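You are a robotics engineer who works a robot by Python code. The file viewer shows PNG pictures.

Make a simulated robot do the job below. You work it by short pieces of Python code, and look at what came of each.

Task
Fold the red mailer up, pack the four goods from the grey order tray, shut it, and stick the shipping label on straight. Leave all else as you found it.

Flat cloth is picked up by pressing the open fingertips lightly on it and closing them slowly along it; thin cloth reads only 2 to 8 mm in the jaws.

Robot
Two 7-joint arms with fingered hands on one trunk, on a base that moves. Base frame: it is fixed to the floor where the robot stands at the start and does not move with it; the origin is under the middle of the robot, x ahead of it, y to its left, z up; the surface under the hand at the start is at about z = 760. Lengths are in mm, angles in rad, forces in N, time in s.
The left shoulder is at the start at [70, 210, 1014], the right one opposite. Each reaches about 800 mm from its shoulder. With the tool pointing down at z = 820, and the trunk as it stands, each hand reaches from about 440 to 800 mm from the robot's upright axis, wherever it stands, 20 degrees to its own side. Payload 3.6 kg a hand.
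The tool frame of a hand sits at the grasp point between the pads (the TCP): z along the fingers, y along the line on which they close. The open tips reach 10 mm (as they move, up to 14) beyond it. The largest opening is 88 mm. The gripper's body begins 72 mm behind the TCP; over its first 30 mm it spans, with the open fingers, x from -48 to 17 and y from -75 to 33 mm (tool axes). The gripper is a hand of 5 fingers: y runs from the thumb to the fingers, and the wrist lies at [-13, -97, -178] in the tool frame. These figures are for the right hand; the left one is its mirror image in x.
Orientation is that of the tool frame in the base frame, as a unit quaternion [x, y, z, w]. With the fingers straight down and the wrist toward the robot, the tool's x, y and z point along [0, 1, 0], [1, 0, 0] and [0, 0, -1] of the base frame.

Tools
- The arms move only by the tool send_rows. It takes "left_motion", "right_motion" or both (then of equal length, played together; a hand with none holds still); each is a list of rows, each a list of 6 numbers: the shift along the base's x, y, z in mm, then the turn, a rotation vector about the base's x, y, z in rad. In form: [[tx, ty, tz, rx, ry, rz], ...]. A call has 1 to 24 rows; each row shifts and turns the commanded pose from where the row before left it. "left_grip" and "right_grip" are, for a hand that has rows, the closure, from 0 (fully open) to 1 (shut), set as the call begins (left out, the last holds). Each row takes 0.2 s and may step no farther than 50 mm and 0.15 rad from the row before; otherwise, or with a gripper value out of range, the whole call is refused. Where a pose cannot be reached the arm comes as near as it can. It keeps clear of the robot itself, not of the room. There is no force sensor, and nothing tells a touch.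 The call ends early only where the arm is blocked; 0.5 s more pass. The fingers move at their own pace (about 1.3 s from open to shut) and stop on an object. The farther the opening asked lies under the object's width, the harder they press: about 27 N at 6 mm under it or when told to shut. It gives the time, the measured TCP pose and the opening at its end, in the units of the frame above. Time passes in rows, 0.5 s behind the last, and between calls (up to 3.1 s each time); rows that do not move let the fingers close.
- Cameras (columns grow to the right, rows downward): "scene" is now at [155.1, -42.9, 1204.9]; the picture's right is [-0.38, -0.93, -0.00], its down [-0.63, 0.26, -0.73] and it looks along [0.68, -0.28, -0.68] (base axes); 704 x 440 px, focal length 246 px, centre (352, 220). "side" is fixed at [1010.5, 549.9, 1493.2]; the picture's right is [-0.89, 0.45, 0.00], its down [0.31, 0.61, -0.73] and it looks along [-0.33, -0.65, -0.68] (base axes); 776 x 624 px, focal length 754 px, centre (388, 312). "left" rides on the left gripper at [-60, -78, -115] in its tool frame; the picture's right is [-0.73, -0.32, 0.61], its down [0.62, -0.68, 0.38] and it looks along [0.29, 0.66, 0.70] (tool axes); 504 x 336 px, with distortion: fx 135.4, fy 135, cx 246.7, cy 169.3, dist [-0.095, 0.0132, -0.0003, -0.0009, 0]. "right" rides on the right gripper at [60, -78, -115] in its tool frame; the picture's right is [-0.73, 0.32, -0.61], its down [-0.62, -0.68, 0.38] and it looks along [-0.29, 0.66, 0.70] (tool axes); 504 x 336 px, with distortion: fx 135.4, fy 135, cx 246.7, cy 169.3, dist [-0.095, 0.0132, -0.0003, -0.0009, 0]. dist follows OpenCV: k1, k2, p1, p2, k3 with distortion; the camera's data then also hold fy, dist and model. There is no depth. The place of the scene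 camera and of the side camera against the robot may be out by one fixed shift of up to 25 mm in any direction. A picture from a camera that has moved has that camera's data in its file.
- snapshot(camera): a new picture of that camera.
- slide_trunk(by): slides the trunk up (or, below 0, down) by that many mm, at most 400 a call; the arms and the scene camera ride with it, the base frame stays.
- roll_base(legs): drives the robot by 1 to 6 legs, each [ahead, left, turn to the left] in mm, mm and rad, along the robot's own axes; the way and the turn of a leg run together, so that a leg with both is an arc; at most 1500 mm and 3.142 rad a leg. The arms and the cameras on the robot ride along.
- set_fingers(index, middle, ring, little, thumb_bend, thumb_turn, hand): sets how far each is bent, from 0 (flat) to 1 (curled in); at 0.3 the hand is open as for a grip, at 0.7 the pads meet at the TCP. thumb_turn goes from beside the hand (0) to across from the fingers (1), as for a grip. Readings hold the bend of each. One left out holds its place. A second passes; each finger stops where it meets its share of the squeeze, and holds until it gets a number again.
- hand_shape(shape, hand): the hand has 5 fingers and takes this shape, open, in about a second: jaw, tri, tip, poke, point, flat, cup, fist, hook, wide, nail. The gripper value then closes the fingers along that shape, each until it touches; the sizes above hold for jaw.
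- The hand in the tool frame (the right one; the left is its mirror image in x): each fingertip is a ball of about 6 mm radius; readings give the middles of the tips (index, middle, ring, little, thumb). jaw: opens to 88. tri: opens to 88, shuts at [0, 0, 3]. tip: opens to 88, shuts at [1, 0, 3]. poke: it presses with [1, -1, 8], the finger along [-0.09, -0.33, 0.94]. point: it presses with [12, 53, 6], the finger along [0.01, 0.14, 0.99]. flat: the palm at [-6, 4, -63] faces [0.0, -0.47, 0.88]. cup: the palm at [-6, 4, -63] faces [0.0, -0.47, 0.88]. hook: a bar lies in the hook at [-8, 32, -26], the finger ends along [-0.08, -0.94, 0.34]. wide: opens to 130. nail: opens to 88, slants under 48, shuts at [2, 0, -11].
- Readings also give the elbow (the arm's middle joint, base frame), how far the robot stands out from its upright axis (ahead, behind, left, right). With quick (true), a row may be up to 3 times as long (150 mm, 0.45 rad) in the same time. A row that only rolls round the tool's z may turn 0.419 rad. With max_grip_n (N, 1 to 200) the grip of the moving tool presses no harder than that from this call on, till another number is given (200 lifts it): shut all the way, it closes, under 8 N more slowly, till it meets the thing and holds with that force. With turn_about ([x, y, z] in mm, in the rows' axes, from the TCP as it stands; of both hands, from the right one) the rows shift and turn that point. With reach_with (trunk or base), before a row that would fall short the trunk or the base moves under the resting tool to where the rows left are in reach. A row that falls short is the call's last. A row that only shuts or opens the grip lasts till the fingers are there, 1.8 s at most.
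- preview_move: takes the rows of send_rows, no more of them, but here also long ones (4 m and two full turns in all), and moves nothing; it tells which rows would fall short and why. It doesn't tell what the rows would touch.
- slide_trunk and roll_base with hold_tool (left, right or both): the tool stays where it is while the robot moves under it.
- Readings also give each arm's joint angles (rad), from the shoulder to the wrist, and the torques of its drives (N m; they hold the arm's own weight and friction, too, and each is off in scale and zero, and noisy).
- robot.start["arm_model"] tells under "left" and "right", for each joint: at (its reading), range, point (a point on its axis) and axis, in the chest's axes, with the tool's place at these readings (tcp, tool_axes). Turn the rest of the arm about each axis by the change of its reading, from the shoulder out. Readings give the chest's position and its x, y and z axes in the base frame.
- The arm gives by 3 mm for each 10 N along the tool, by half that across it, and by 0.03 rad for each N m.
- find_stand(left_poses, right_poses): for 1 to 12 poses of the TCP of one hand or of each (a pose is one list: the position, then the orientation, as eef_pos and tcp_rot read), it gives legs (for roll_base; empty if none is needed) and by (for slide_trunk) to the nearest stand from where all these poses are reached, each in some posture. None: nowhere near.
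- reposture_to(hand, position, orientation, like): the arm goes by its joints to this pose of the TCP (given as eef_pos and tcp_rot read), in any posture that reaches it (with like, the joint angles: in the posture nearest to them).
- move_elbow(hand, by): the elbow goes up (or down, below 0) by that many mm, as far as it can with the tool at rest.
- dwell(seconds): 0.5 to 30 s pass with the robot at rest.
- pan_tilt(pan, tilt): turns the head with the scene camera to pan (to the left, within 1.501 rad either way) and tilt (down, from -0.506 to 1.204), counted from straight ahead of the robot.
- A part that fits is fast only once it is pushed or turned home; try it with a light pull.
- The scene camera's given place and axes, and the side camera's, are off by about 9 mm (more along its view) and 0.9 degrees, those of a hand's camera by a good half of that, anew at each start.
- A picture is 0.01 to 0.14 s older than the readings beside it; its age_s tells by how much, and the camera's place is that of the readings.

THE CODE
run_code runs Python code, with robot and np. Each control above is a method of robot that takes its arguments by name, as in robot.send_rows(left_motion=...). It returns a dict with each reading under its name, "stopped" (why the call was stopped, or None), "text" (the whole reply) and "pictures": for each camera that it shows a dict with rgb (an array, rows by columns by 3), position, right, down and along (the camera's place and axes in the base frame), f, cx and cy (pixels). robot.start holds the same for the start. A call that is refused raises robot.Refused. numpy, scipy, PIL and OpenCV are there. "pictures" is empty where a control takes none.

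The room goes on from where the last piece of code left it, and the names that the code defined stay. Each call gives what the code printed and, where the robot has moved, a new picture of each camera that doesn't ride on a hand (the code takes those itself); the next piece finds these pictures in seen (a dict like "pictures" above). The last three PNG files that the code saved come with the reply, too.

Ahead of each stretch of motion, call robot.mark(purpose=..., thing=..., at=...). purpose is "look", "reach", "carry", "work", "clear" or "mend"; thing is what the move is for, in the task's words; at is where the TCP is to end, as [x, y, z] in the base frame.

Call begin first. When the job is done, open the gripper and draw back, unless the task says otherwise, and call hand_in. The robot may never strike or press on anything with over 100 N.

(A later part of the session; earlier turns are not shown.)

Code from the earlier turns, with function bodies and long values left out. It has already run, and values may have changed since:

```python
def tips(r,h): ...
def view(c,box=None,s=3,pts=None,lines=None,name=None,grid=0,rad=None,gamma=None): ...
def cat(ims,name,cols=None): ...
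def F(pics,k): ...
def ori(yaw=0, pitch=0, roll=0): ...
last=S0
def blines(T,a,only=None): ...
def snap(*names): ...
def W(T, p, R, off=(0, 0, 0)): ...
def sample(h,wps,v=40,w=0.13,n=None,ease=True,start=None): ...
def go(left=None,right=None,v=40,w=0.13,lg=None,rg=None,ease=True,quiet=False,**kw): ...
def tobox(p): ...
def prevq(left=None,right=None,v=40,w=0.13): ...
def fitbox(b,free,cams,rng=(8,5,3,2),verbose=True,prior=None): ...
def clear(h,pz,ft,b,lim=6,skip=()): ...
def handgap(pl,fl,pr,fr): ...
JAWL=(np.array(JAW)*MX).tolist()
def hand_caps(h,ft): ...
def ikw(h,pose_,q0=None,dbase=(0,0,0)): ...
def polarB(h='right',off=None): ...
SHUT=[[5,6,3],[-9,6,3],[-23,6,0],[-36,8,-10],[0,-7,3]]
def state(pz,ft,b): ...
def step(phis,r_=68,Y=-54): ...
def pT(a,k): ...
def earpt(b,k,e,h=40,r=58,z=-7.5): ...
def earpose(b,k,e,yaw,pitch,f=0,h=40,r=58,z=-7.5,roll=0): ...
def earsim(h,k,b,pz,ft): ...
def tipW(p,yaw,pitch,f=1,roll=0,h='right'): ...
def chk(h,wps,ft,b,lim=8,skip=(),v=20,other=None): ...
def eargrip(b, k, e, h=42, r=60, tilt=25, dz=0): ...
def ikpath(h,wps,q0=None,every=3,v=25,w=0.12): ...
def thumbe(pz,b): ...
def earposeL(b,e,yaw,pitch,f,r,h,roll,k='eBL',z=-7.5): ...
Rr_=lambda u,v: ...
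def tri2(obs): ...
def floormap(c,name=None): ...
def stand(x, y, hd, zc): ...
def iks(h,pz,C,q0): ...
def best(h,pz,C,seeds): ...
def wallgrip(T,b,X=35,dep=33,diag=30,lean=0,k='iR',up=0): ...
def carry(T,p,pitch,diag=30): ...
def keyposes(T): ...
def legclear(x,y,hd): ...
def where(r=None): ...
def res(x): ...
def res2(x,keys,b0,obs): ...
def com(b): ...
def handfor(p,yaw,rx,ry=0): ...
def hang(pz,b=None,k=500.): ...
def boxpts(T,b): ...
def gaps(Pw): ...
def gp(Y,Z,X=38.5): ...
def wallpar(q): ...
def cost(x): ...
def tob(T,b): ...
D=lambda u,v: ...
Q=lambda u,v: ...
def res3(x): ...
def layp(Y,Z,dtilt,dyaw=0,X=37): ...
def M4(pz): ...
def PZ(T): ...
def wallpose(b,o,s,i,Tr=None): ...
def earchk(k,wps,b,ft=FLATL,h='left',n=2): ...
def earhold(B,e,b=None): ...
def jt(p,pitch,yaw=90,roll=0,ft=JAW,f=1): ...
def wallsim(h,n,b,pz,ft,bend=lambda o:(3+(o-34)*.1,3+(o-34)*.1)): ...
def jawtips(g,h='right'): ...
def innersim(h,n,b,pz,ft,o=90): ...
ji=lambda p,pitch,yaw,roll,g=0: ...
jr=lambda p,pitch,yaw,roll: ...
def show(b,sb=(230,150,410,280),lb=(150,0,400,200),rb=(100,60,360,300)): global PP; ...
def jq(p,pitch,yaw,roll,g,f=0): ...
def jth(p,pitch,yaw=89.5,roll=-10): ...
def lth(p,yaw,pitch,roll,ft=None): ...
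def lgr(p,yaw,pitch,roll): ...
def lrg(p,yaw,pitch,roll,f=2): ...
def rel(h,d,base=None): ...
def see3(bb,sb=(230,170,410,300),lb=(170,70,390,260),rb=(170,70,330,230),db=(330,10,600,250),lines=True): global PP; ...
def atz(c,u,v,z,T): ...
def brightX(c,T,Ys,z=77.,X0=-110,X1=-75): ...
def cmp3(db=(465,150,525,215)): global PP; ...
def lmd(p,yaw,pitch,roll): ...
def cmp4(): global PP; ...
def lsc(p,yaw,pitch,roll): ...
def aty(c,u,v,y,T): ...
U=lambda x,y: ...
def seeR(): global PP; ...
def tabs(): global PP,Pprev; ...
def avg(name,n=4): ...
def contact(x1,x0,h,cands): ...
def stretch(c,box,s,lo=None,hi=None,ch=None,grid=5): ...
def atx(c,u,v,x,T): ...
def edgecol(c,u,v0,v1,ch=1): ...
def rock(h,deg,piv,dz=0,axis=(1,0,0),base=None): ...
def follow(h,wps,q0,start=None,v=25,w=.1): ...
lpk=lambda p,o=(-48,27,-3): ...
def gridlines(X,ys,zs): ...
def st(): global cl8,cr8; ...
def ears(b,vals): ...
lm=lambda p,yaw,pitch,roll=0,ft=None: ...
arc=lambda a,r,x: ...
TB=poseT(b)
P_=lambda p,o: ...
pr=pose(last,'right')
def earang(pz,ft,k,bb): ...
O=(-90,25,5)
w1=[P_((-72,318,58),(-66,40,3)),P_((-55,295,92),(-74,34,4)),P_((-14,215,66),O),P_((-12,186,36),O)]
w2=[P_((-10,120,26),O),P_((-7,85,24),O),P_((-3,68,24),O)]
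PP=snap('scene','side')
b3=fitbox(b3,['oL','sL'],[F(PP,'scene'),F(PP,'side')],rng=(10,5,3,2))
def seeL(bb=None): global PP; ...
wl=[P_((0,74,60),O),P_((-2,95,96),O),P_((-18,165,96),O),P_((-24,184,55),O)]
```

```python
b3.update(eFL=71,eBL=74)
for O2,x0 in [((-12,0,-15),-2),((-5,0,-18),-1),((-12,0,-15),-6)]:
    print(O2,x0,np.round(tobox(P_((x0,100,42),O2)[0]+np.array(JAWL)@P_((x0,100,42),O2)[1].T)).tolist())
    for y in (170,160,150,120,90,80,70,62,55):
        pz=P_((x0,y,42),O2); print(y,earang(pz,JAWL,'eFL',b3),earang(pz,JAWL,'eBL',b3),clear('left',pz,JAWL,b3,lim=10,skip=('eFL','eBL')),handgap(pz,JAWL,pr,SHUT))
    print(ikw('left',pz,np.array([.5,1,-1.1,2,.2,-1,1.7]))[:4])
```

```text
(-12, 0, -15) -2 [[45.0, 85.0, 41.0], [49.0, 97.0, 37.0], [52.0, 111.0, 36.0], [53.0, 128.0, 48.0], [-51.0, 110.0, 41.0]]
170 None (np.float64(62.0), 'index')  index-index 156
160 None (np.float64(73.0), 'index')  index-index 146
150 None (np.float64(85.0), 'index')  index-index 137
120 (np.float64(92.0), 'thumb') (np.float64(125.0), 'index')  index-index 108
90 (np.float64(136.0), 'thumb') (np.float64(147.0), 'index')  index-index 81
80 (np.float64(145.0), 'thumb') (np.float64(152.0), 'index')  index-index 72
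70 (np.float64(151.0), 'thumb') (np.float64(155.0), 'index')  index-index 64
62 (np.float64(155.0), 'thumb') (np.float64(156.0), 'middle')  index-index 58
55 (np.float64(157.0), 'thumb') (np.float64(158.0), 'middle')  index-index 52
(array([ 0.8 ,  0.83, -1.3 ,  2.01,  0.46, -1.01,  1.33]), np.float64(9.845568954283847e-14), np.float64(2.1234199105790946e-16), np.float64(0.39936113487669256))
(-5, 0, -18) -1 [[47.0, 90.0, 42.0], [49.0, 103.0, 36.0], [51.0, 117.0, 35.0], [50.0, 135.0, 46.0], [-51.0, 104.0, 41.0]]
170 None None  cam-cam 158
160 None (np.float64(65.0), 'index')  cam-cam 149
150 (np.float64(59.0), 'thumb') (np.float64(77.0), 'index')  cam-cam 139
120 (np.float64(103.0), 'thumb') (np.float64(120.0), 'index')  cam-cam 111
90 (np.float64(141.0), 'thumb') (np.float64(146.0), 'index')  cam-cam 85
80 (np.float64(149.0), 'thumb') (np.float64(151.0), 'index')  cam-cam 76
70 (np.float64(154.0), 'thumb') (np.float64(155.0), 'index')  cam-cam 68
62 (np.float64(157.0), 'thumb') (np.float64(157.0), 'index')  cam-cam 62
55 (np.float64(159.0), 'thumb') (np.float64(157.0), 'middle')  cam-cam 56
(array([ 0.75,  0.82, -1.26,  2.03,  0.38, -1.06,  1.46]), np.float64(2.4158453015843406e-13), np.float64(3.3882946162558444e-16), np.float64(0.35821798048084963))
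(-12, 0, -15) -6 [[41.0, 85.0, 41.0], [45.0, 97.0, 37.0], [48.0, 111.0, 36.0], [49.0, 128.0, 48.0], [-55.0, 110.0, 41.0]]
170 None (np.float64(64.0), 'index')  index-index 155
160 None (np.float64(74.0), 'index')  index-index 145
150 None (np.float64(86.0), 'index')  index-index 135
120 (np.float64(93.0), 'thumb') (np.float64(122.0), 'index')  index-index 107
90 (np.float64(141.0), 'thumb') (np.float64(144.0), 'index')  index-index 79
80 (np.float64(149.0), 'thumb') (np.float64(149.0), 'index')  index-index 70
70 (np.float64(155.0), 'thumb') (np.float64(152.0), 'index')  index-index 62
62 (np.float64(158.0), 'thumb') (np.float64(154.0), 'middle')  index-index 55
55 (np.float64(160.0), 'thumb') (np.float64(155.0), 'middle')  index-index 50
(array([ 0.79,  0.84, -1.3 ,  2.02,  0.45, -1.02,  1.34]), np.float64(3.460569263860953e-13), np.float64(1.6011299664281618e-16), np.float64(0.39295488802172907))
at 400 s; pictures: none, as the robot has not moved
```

```python
O2=(-8,0,-17)
wl=[P_((-18,194,76),(-72,20,0)),P_((-8,186,70),(-38,9,-9)),P_((-2,166,46),O2)]
w2=[P_((-2,110,42),O2),P_((-2,64,42),O2)]
print([clear('left',pz,JAWL,b3,lim=8) for pz in sample('left',wl,15,.1)])
pv=prevq(left=wl+w2); print(pv); assert 'every row' in pv
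robot.mark(purpose='mend',thing='left ears of the red mailer (fold them farther in)',at=list(map(float,w2[-1][0])))
go(left=wl,lg=0.0,v=25,w=.125,max_grip_n=25)
print(last['left_fingertips'])
go(left=w2,v=15)
print(last['left_fingertips'])
seeL(dict(b3,eFL=155,eBL=155))
```

```text
['eFL:index -2', 'eFL:index 4', '', '', '', '', '', 'eBL:index 5', 'eBL:index 4', 'eBL:index 4', 'eBL:index 5', 'eBL:index 6', 'eBL:index 7', '', '', '']
16 rows: every row is in reach
left tcp(box) [ -1.6  166.6   46.29] err [0.4  0.6  0.29] rot err [-0.01  0.01 -0.  ] open 87.0 q [1.44, 1.141, -2.093, 2.066, 0.403, -0.614, 1.7] tau [9.22, 0.21, 6.3, 1.33, -0.28, 0.13, -0.03]
[[-5.4, 47.9, 2.2], [8.5, 50.3, 3.1], [22.7, 49.4, 0.3], [36.1, 44.5, -14.8], [0.2, -50.1, 0.6]]
left tcp(box) [-1.77 65.4  42.89] err [0.23 1.4  0.89] rot err [-0.    0.   -0.01] open 81.8 q [1.372, 0.843, -1.997, 2.035, 0.389, -0.841, 1.862] tau [11.54, 0.43, 6.41, 1.78, -0.4, 0.12, -0.01]
[[-5.2, 51.9, 1.2], [8.5, 50.3, 3.1], [22.7, 49.4, 0.3], [35.7, 46.6, -15.0], [0.2, -50.1, 0.6]]
at 406 s; pictures: scene, side, a.png, b.png
```

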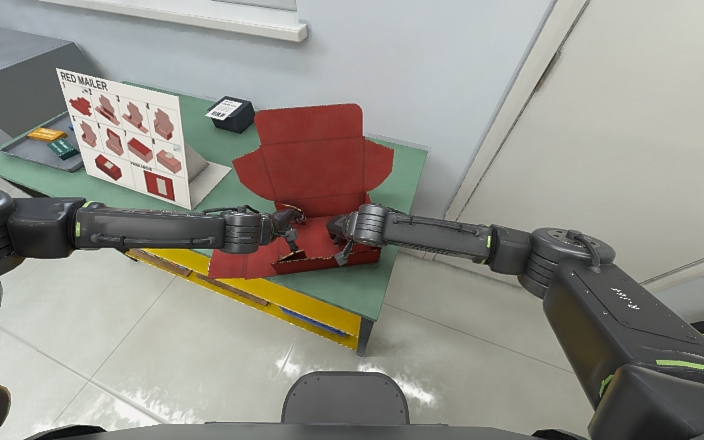

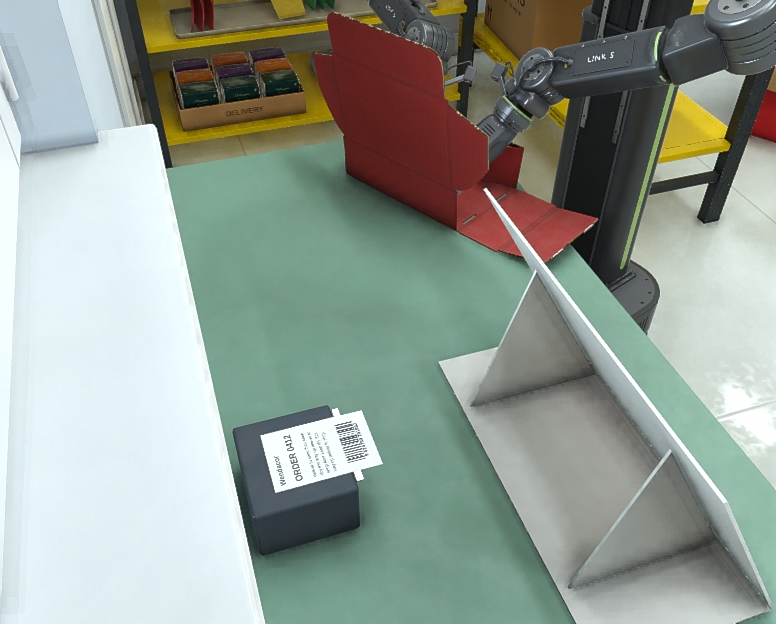

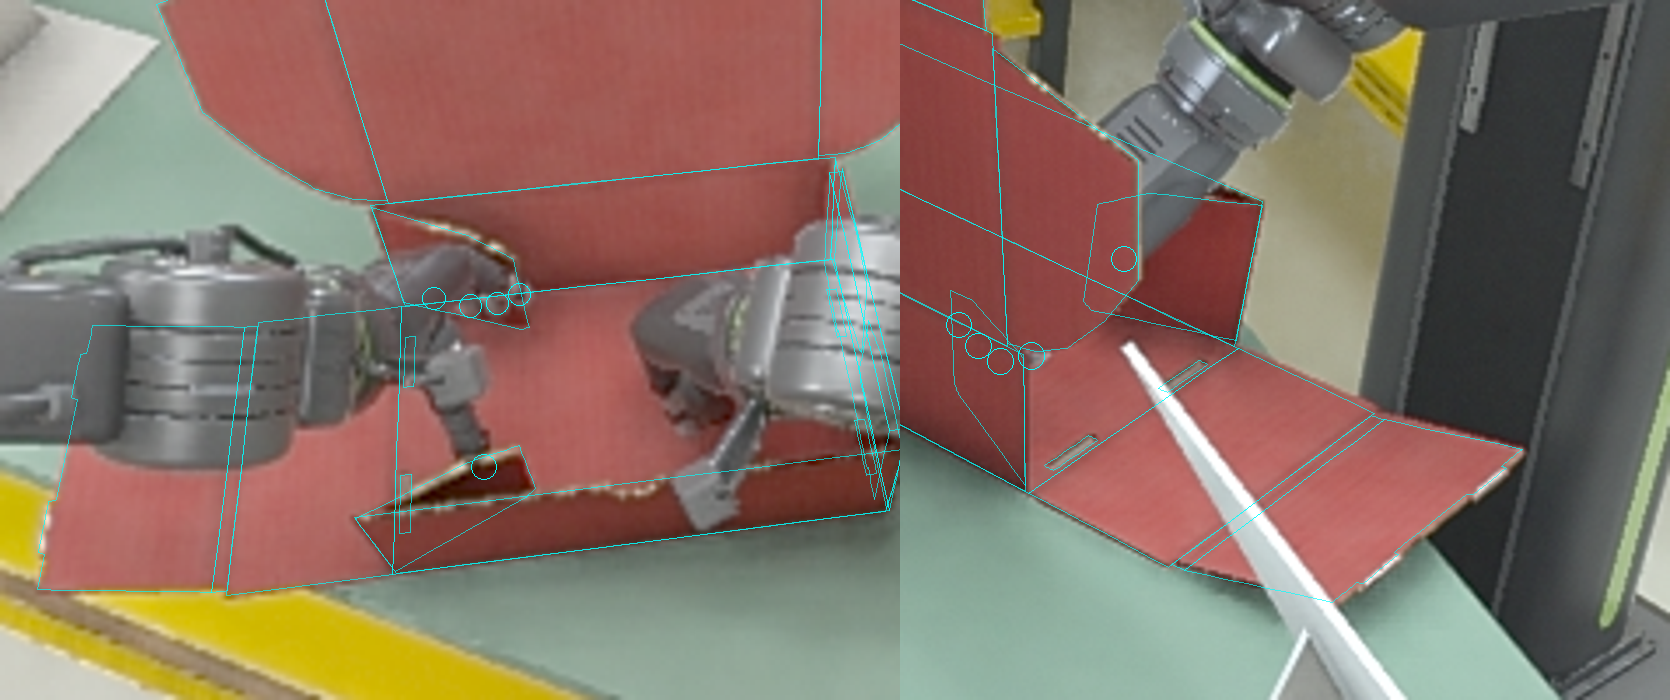

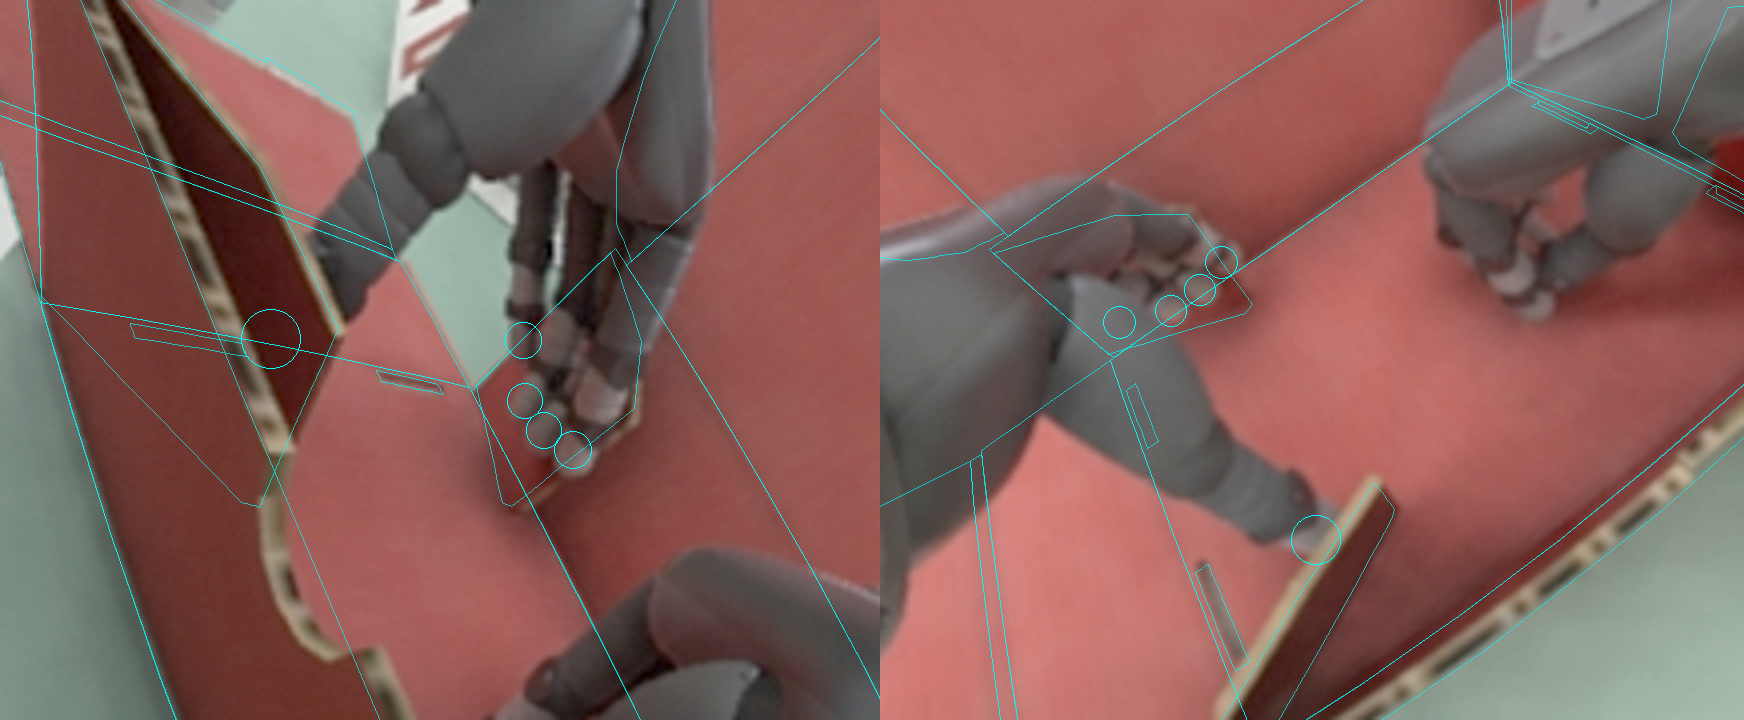

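```python
wl=[P_((-2,140,44),O2),P_((-8,175,56),(-16,6,-14))]
go(left=wl,v=18)
seeL(dict(b3,eFL=85,eBL=85))
```

```text
left tcp(box) [ -8.59 175.33  57.69] err [-0.59  0.33  1.69] rot err [-0.    0.01 -0.  ] open 85.1 q [1.449, 1.213, -2.108, 2.124, 0.265, -0.578, 1.644] tau [9.1, 1.0, 5.74, 1.49, -0.22, 0.14, -0.05]
at 410 s; pictures: scene, side, a.png, b.png
```

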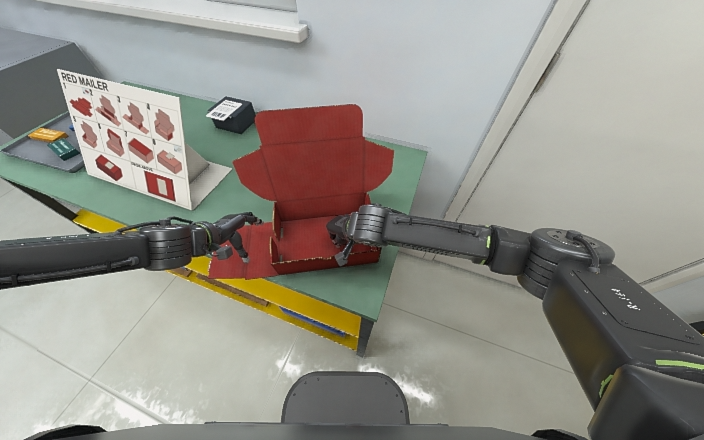

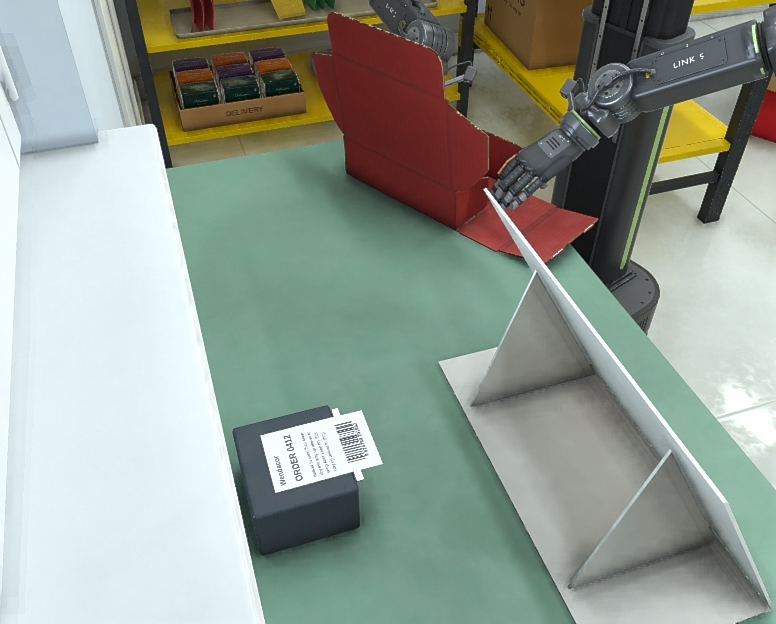

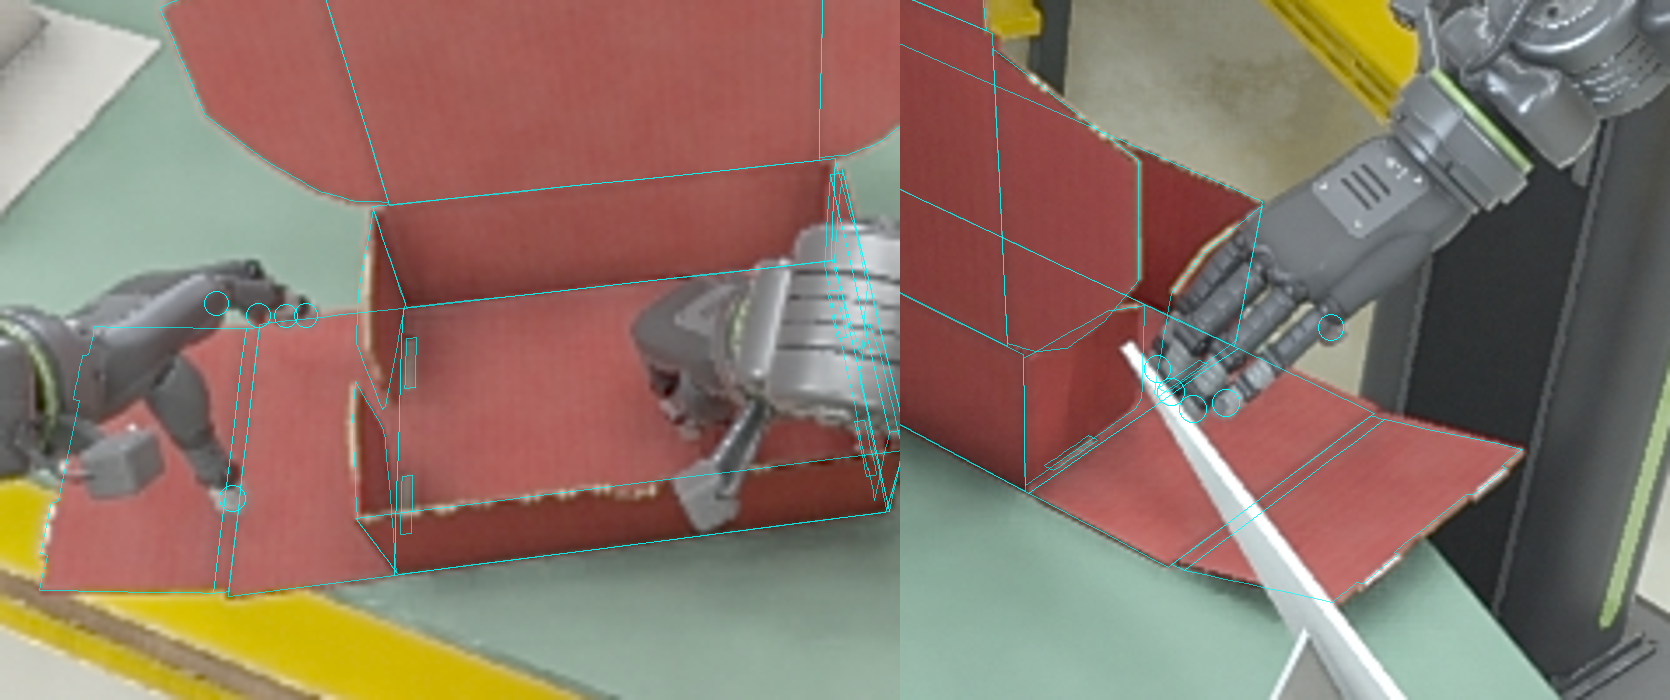

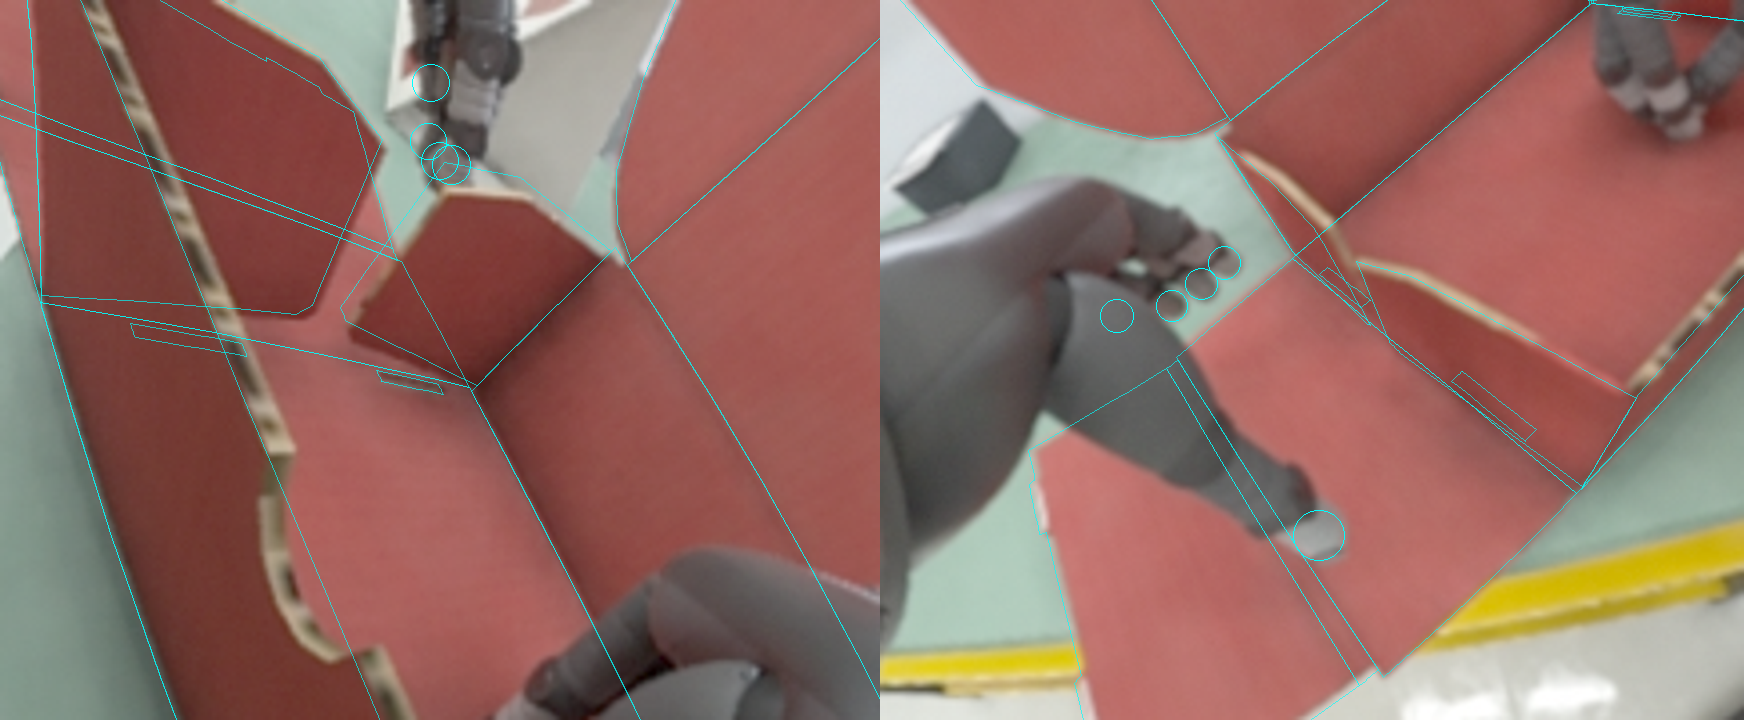

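```python
b3.update(eFL=85,eBL=91,oL=0,sL=6,iL=10)
wa=[lm((-8,250,100),-36,24,-7),lm((-66,312,70),-53,46,0),lm((-78,308,4),-55,52),lm((-70,294,-8),-55,52),lm((-52,268,-6),-55,52)]
wc=[lm(arc(17,142,-46),-60,47,1),lm(arc(34,137,-40),-66,40,3),lm(arc(52,135,-30),-74,30,6)]
print([clear('left',pz,JAWL,b3,lim=8) for pz in sample('left',wa,15,.1)])
pv=prevq(left=wa+wc,v=30); print(pv); assert 'every row' in pv
robot.mark(purpose='reach',thing='left side flap of the red mailer',at=list(map(float,wa[-1][0])))
go(left=wa,v=30,ease=False)
robot.mark(purpose='work',thing='left side wall of the red mailer (fold it up)',at=list(map(float,wc[-1][0])))
go(left=wc,v=18,w=.1,ease=False)
PP=snap('scene','side')
b2=dict(b3,oL=48,sL=5,iL=10); b2=fitbox(b2,['x','y','yaw','oL','sL'],[F(PP,'scene'),F(PP,'side')],rng=(12,6,3,2))
seeL(b2)
```

```text
['', '', '', '', '', '', '', '', '', '', '', '', '', '', '', '', '', '', '', '', '', 'iL:middle 3', 'iL:middle -1']
18 rows: every row is in reach
left tcp(box) [-78.9  290.47 -44.51] err [-0.51  0.48 -0.96] rot err [0.   0.01 0.  ] open 85.1 q [-0.29, 0.904, -0.354, 1.258, -0.073, 1.056, 0.689] tau [2.06, 10.12, 4.89, 2.78, 0.6, 0.44, -0.06]
left tcp(box) [-48.45 249.93  84.19] err [0.26 0.57 1.03] rot err [0.01 0.01 0.  ] open 84.3 q [-0.117, 1.426, -0.457, 1.829, -0.347, 0.66, 1.148] tau [5.95, 10.33, 6.51, 1.84, 0.63, 0.28, 0.0]
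n [131, 133] med 0.5 {'x': (-37.9, 0.3), 'y': (-49.3, 0.6), 'yaw': (28.0, 0.1), 'oL': (41.3, 0.5), 'sL': (23.5, 1.2)}
at 417 s; pictures: scene, side, a.png, b.png
```

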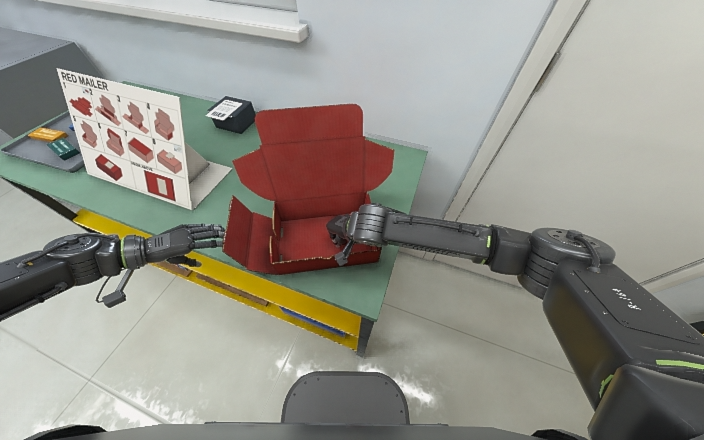

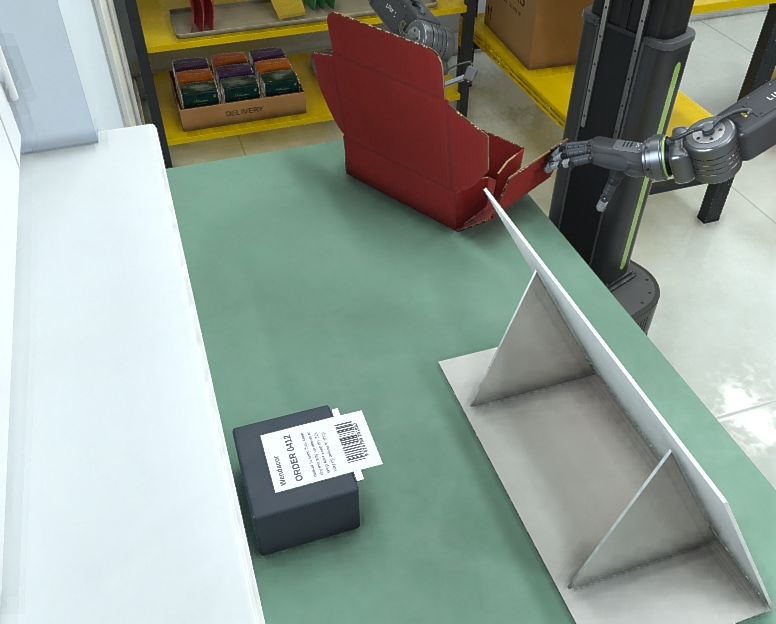

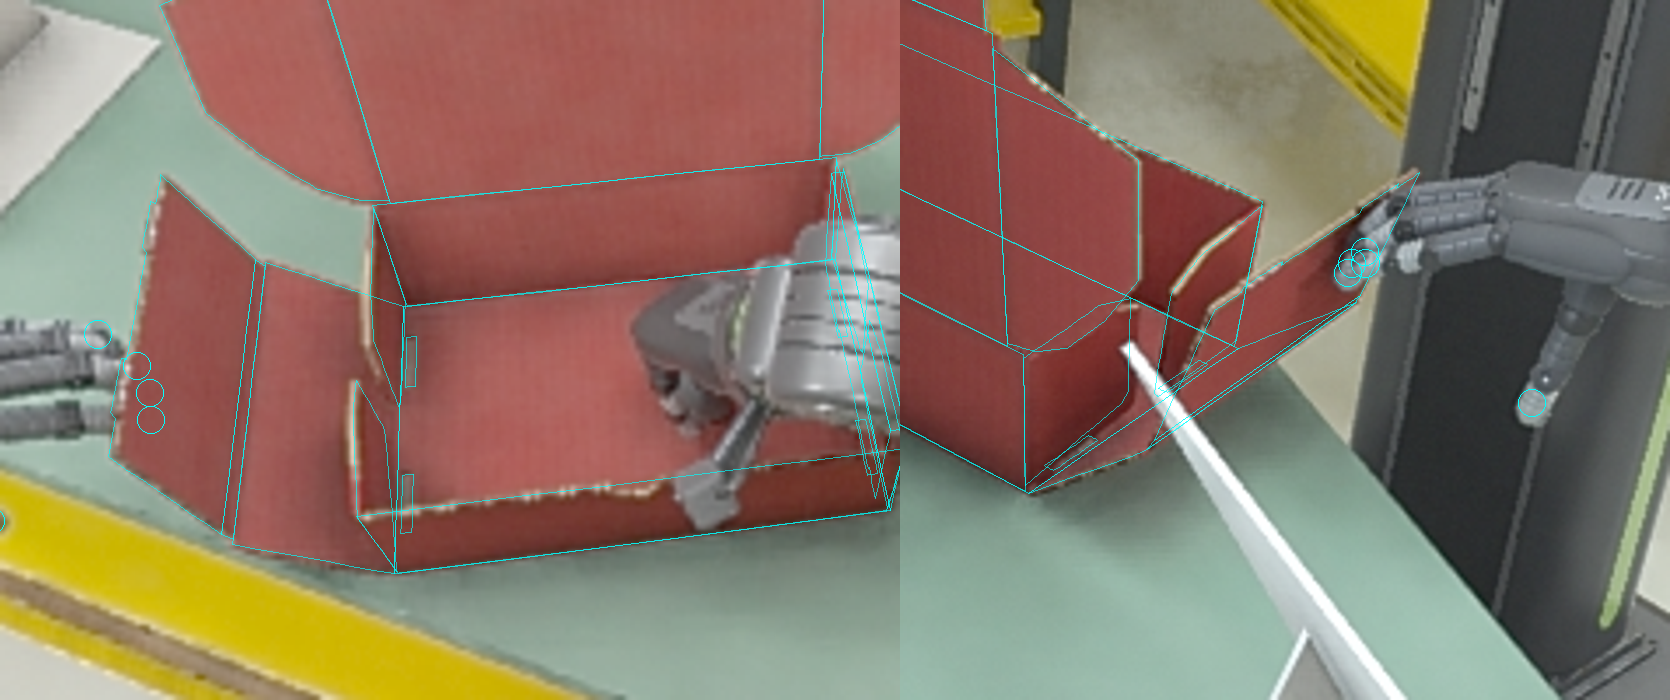

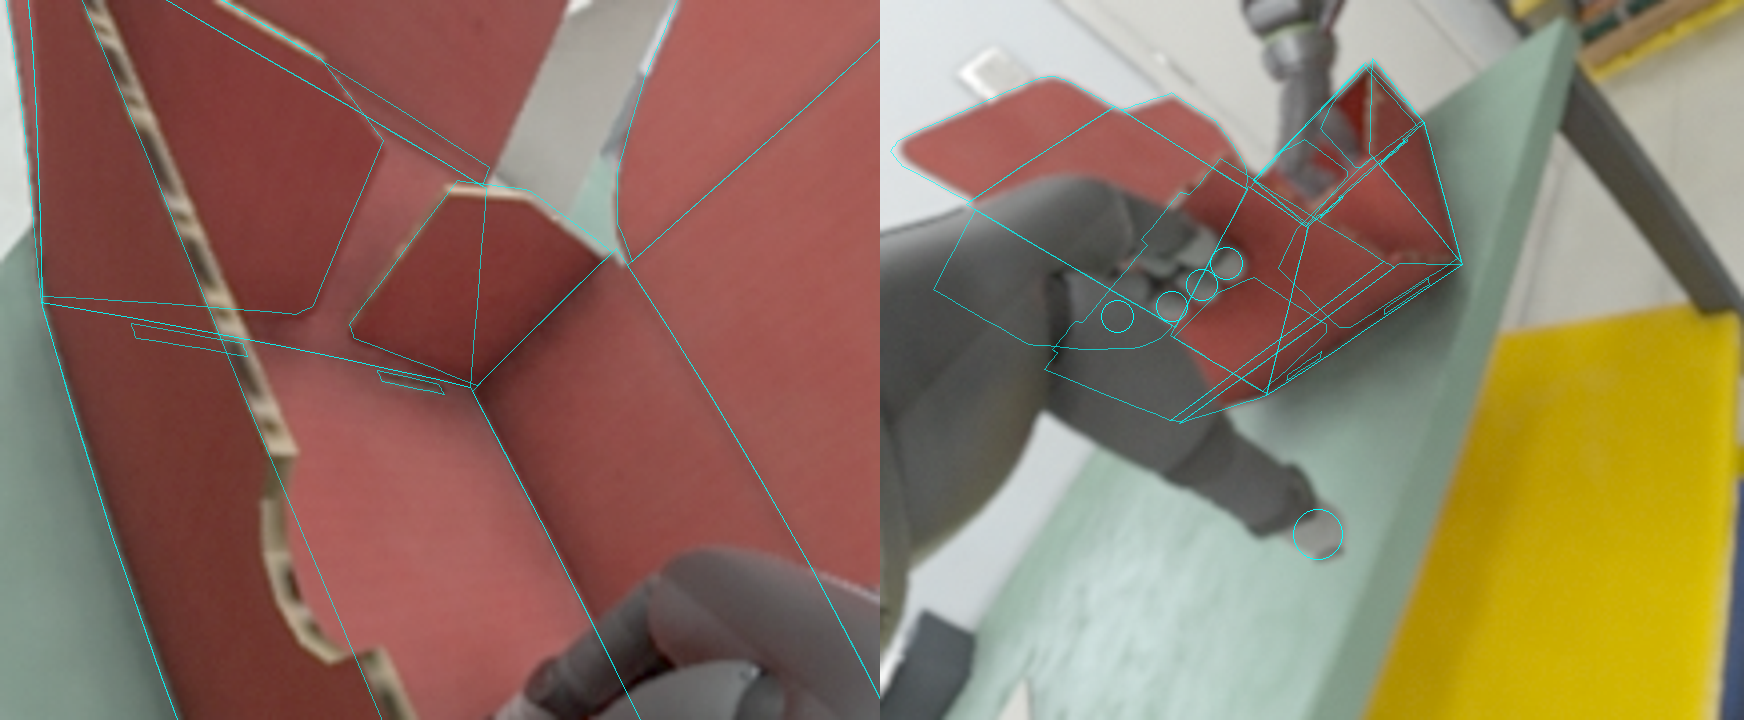

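```python
wd=[lm((-20,170,124),-82,20,8),lm((-12,132,129),-88,13,10),lm((-8,97,123),-90,14,10)]
pv=prevq(left=wd,v=20); print(pv); assert 'every row' in pv
print([handgap(p,JAWL,pr,SHUT) for p in wd])
go(left=wd,v=16,w=.1,ease=False)
PP=snap('scene','side')
b2=dict(b2,oL=88,sL=25,iL=20); b2=fitbox(b2,['x','y','yaw','oL','sL'],[F(PP,'scene'),F(PP,'side'),F(snap('left'),'left')],rng=(8,5,3,2))
seeL(b2)
```

```text
7 rows: every row is in reach
['index-palm 177', 'middle-palm 143', 'index-palm 109']
left tcp(box) [-14.32 147.66 113.39] err [0.95 1.42 1.  ] rot err [ 0.  0. -0.] open 87.0 q [0.555, 1.119, -0.773, 1.918, -1.328, 0.883, 2.019] tau [8.45, 5.25, 6.31, 2.94, 0.78, -0.6, -0.06]
n [153, 105, 91] med 0.63 {'x': (-37.7, 0.3), 'y': (-47.6, 0.5), 'yaw': (27.9, 0.2), 'oL': (90.1, 0.5), 'sL': (25.7, 1.6)}
at 419 s; pictures: scene, side, a.png, b.png
```

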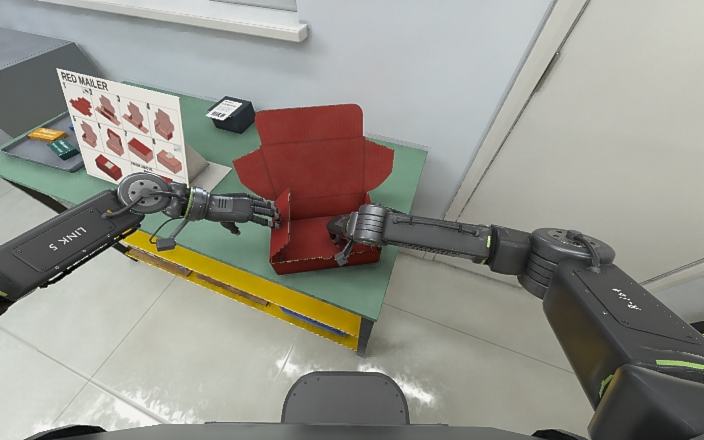

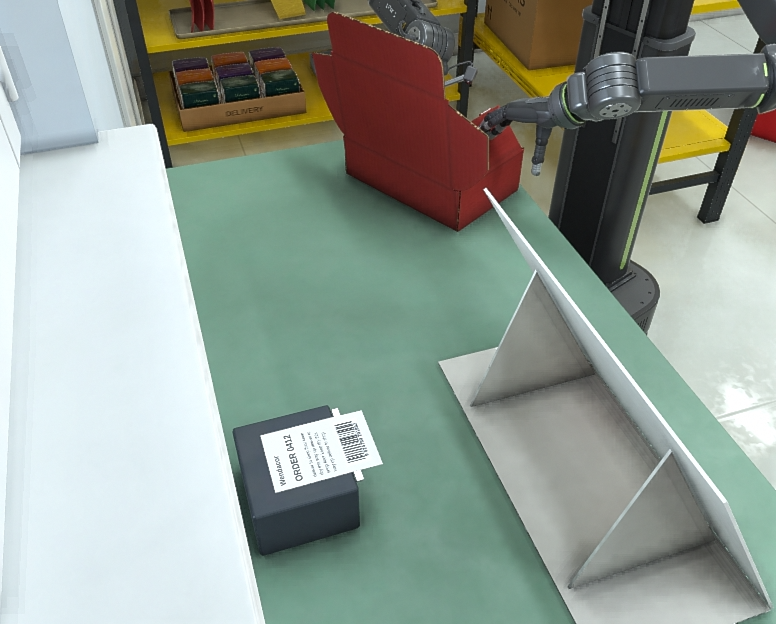

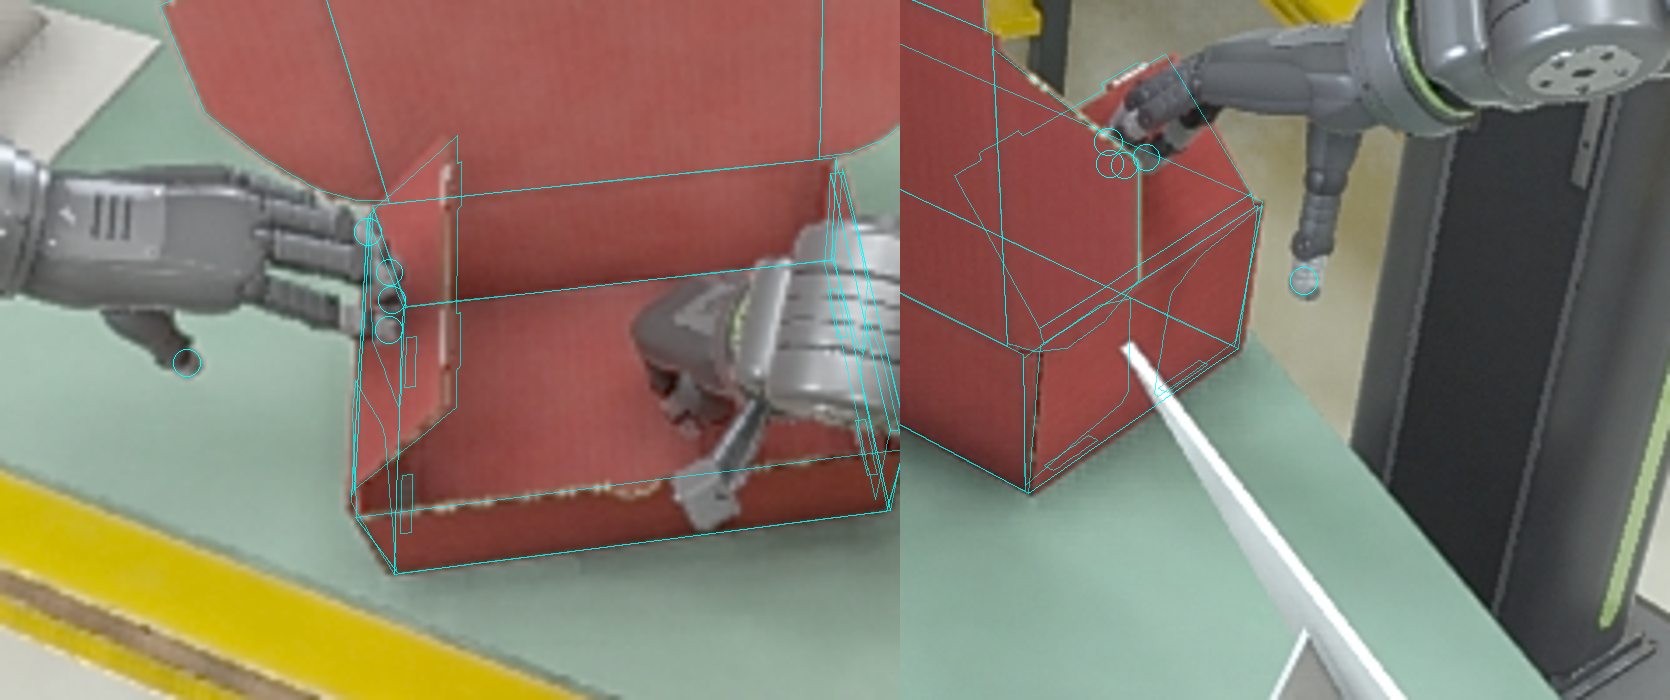

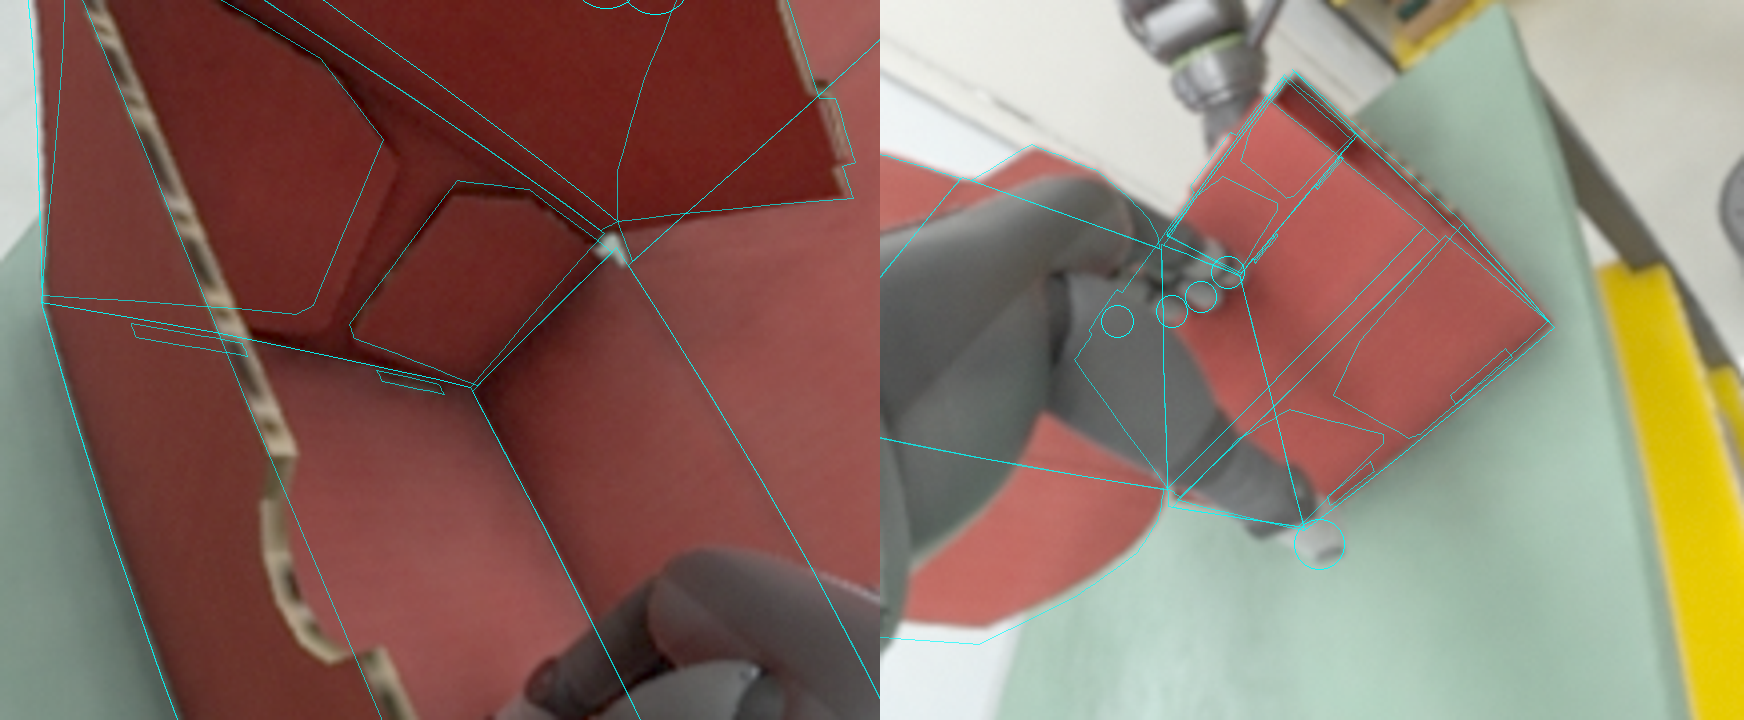

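```python
def jl(f,t,x=-12,roll=6,yaw=-90):
    # finger ball (Y,Z), thumb ball (Y,Z) -> pose and grip of the left jaw
    f=np.array(f,float); t=np.array(t,float); d=f-t; h=np.linalg.norm(d)/2; p=np.degrees(np.arctan2(d[1],-d[0])); m=(f+t)/2
    return W(TB,(x,m[0],m[1]),ori(yaw,p,roll),(0,0,2.5)),1-(h-6)/44,p
ws=[jl((82,109),(146,86),roll=9),jl((72,89),(135,62),roll=8),jl((69.5,74),(134.5,52),roll=7)]
print([(np.round(tobox(w[0][0])),round(w[1],2),round(w[2])) for w in ws])
wl=[w[0] for w in ws]; pv=prevq(left=wl,v=10); print(pv); assert 'every row' in pv
robot.mark(purpose='work',thing='left inner wall of the red mailer (fold it in)',at=list(map(float,wl[-1][0])))
go(left=wl,v=11,w=.08,lg=0.36,ease=False)
print(np.round(tobox(tips(last,'left')),1).tolist())
b2.update(oL=89,sL=58,iL=50)
seeL(b2)
```

```text
[(array([-12., 115., 100.]), np.float64(0.36), 20), (array([-12., 104.,  78.]), np.float64(0.36), 23), (array([-12., 103.,  65.]), np.float64(0.36), 19)]
9 rows: every row is in reach
left tcp(box) [-10.93 102.56  70.89] err [ 1.36 -0.24  5.54] rot err [-0.01 -0.01  0.  ] open 61.3 q [0.529, 0.948, -0.822, 1.78, -1.314, 0.845, 1.93] tau [4.24, 5.6, 2.28, 0.03, -1.06, 0.27, -0.15]
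[[-17.4, 66.0, 79.8], [-2.4, 69.4, 82.2], [10.4, 70.1, 85.3], [21.2, 71.6, 97.5], [-9.5, 138.0, 56.2]]
at 421 s; pictures: scene, side, a.png, b.png
```

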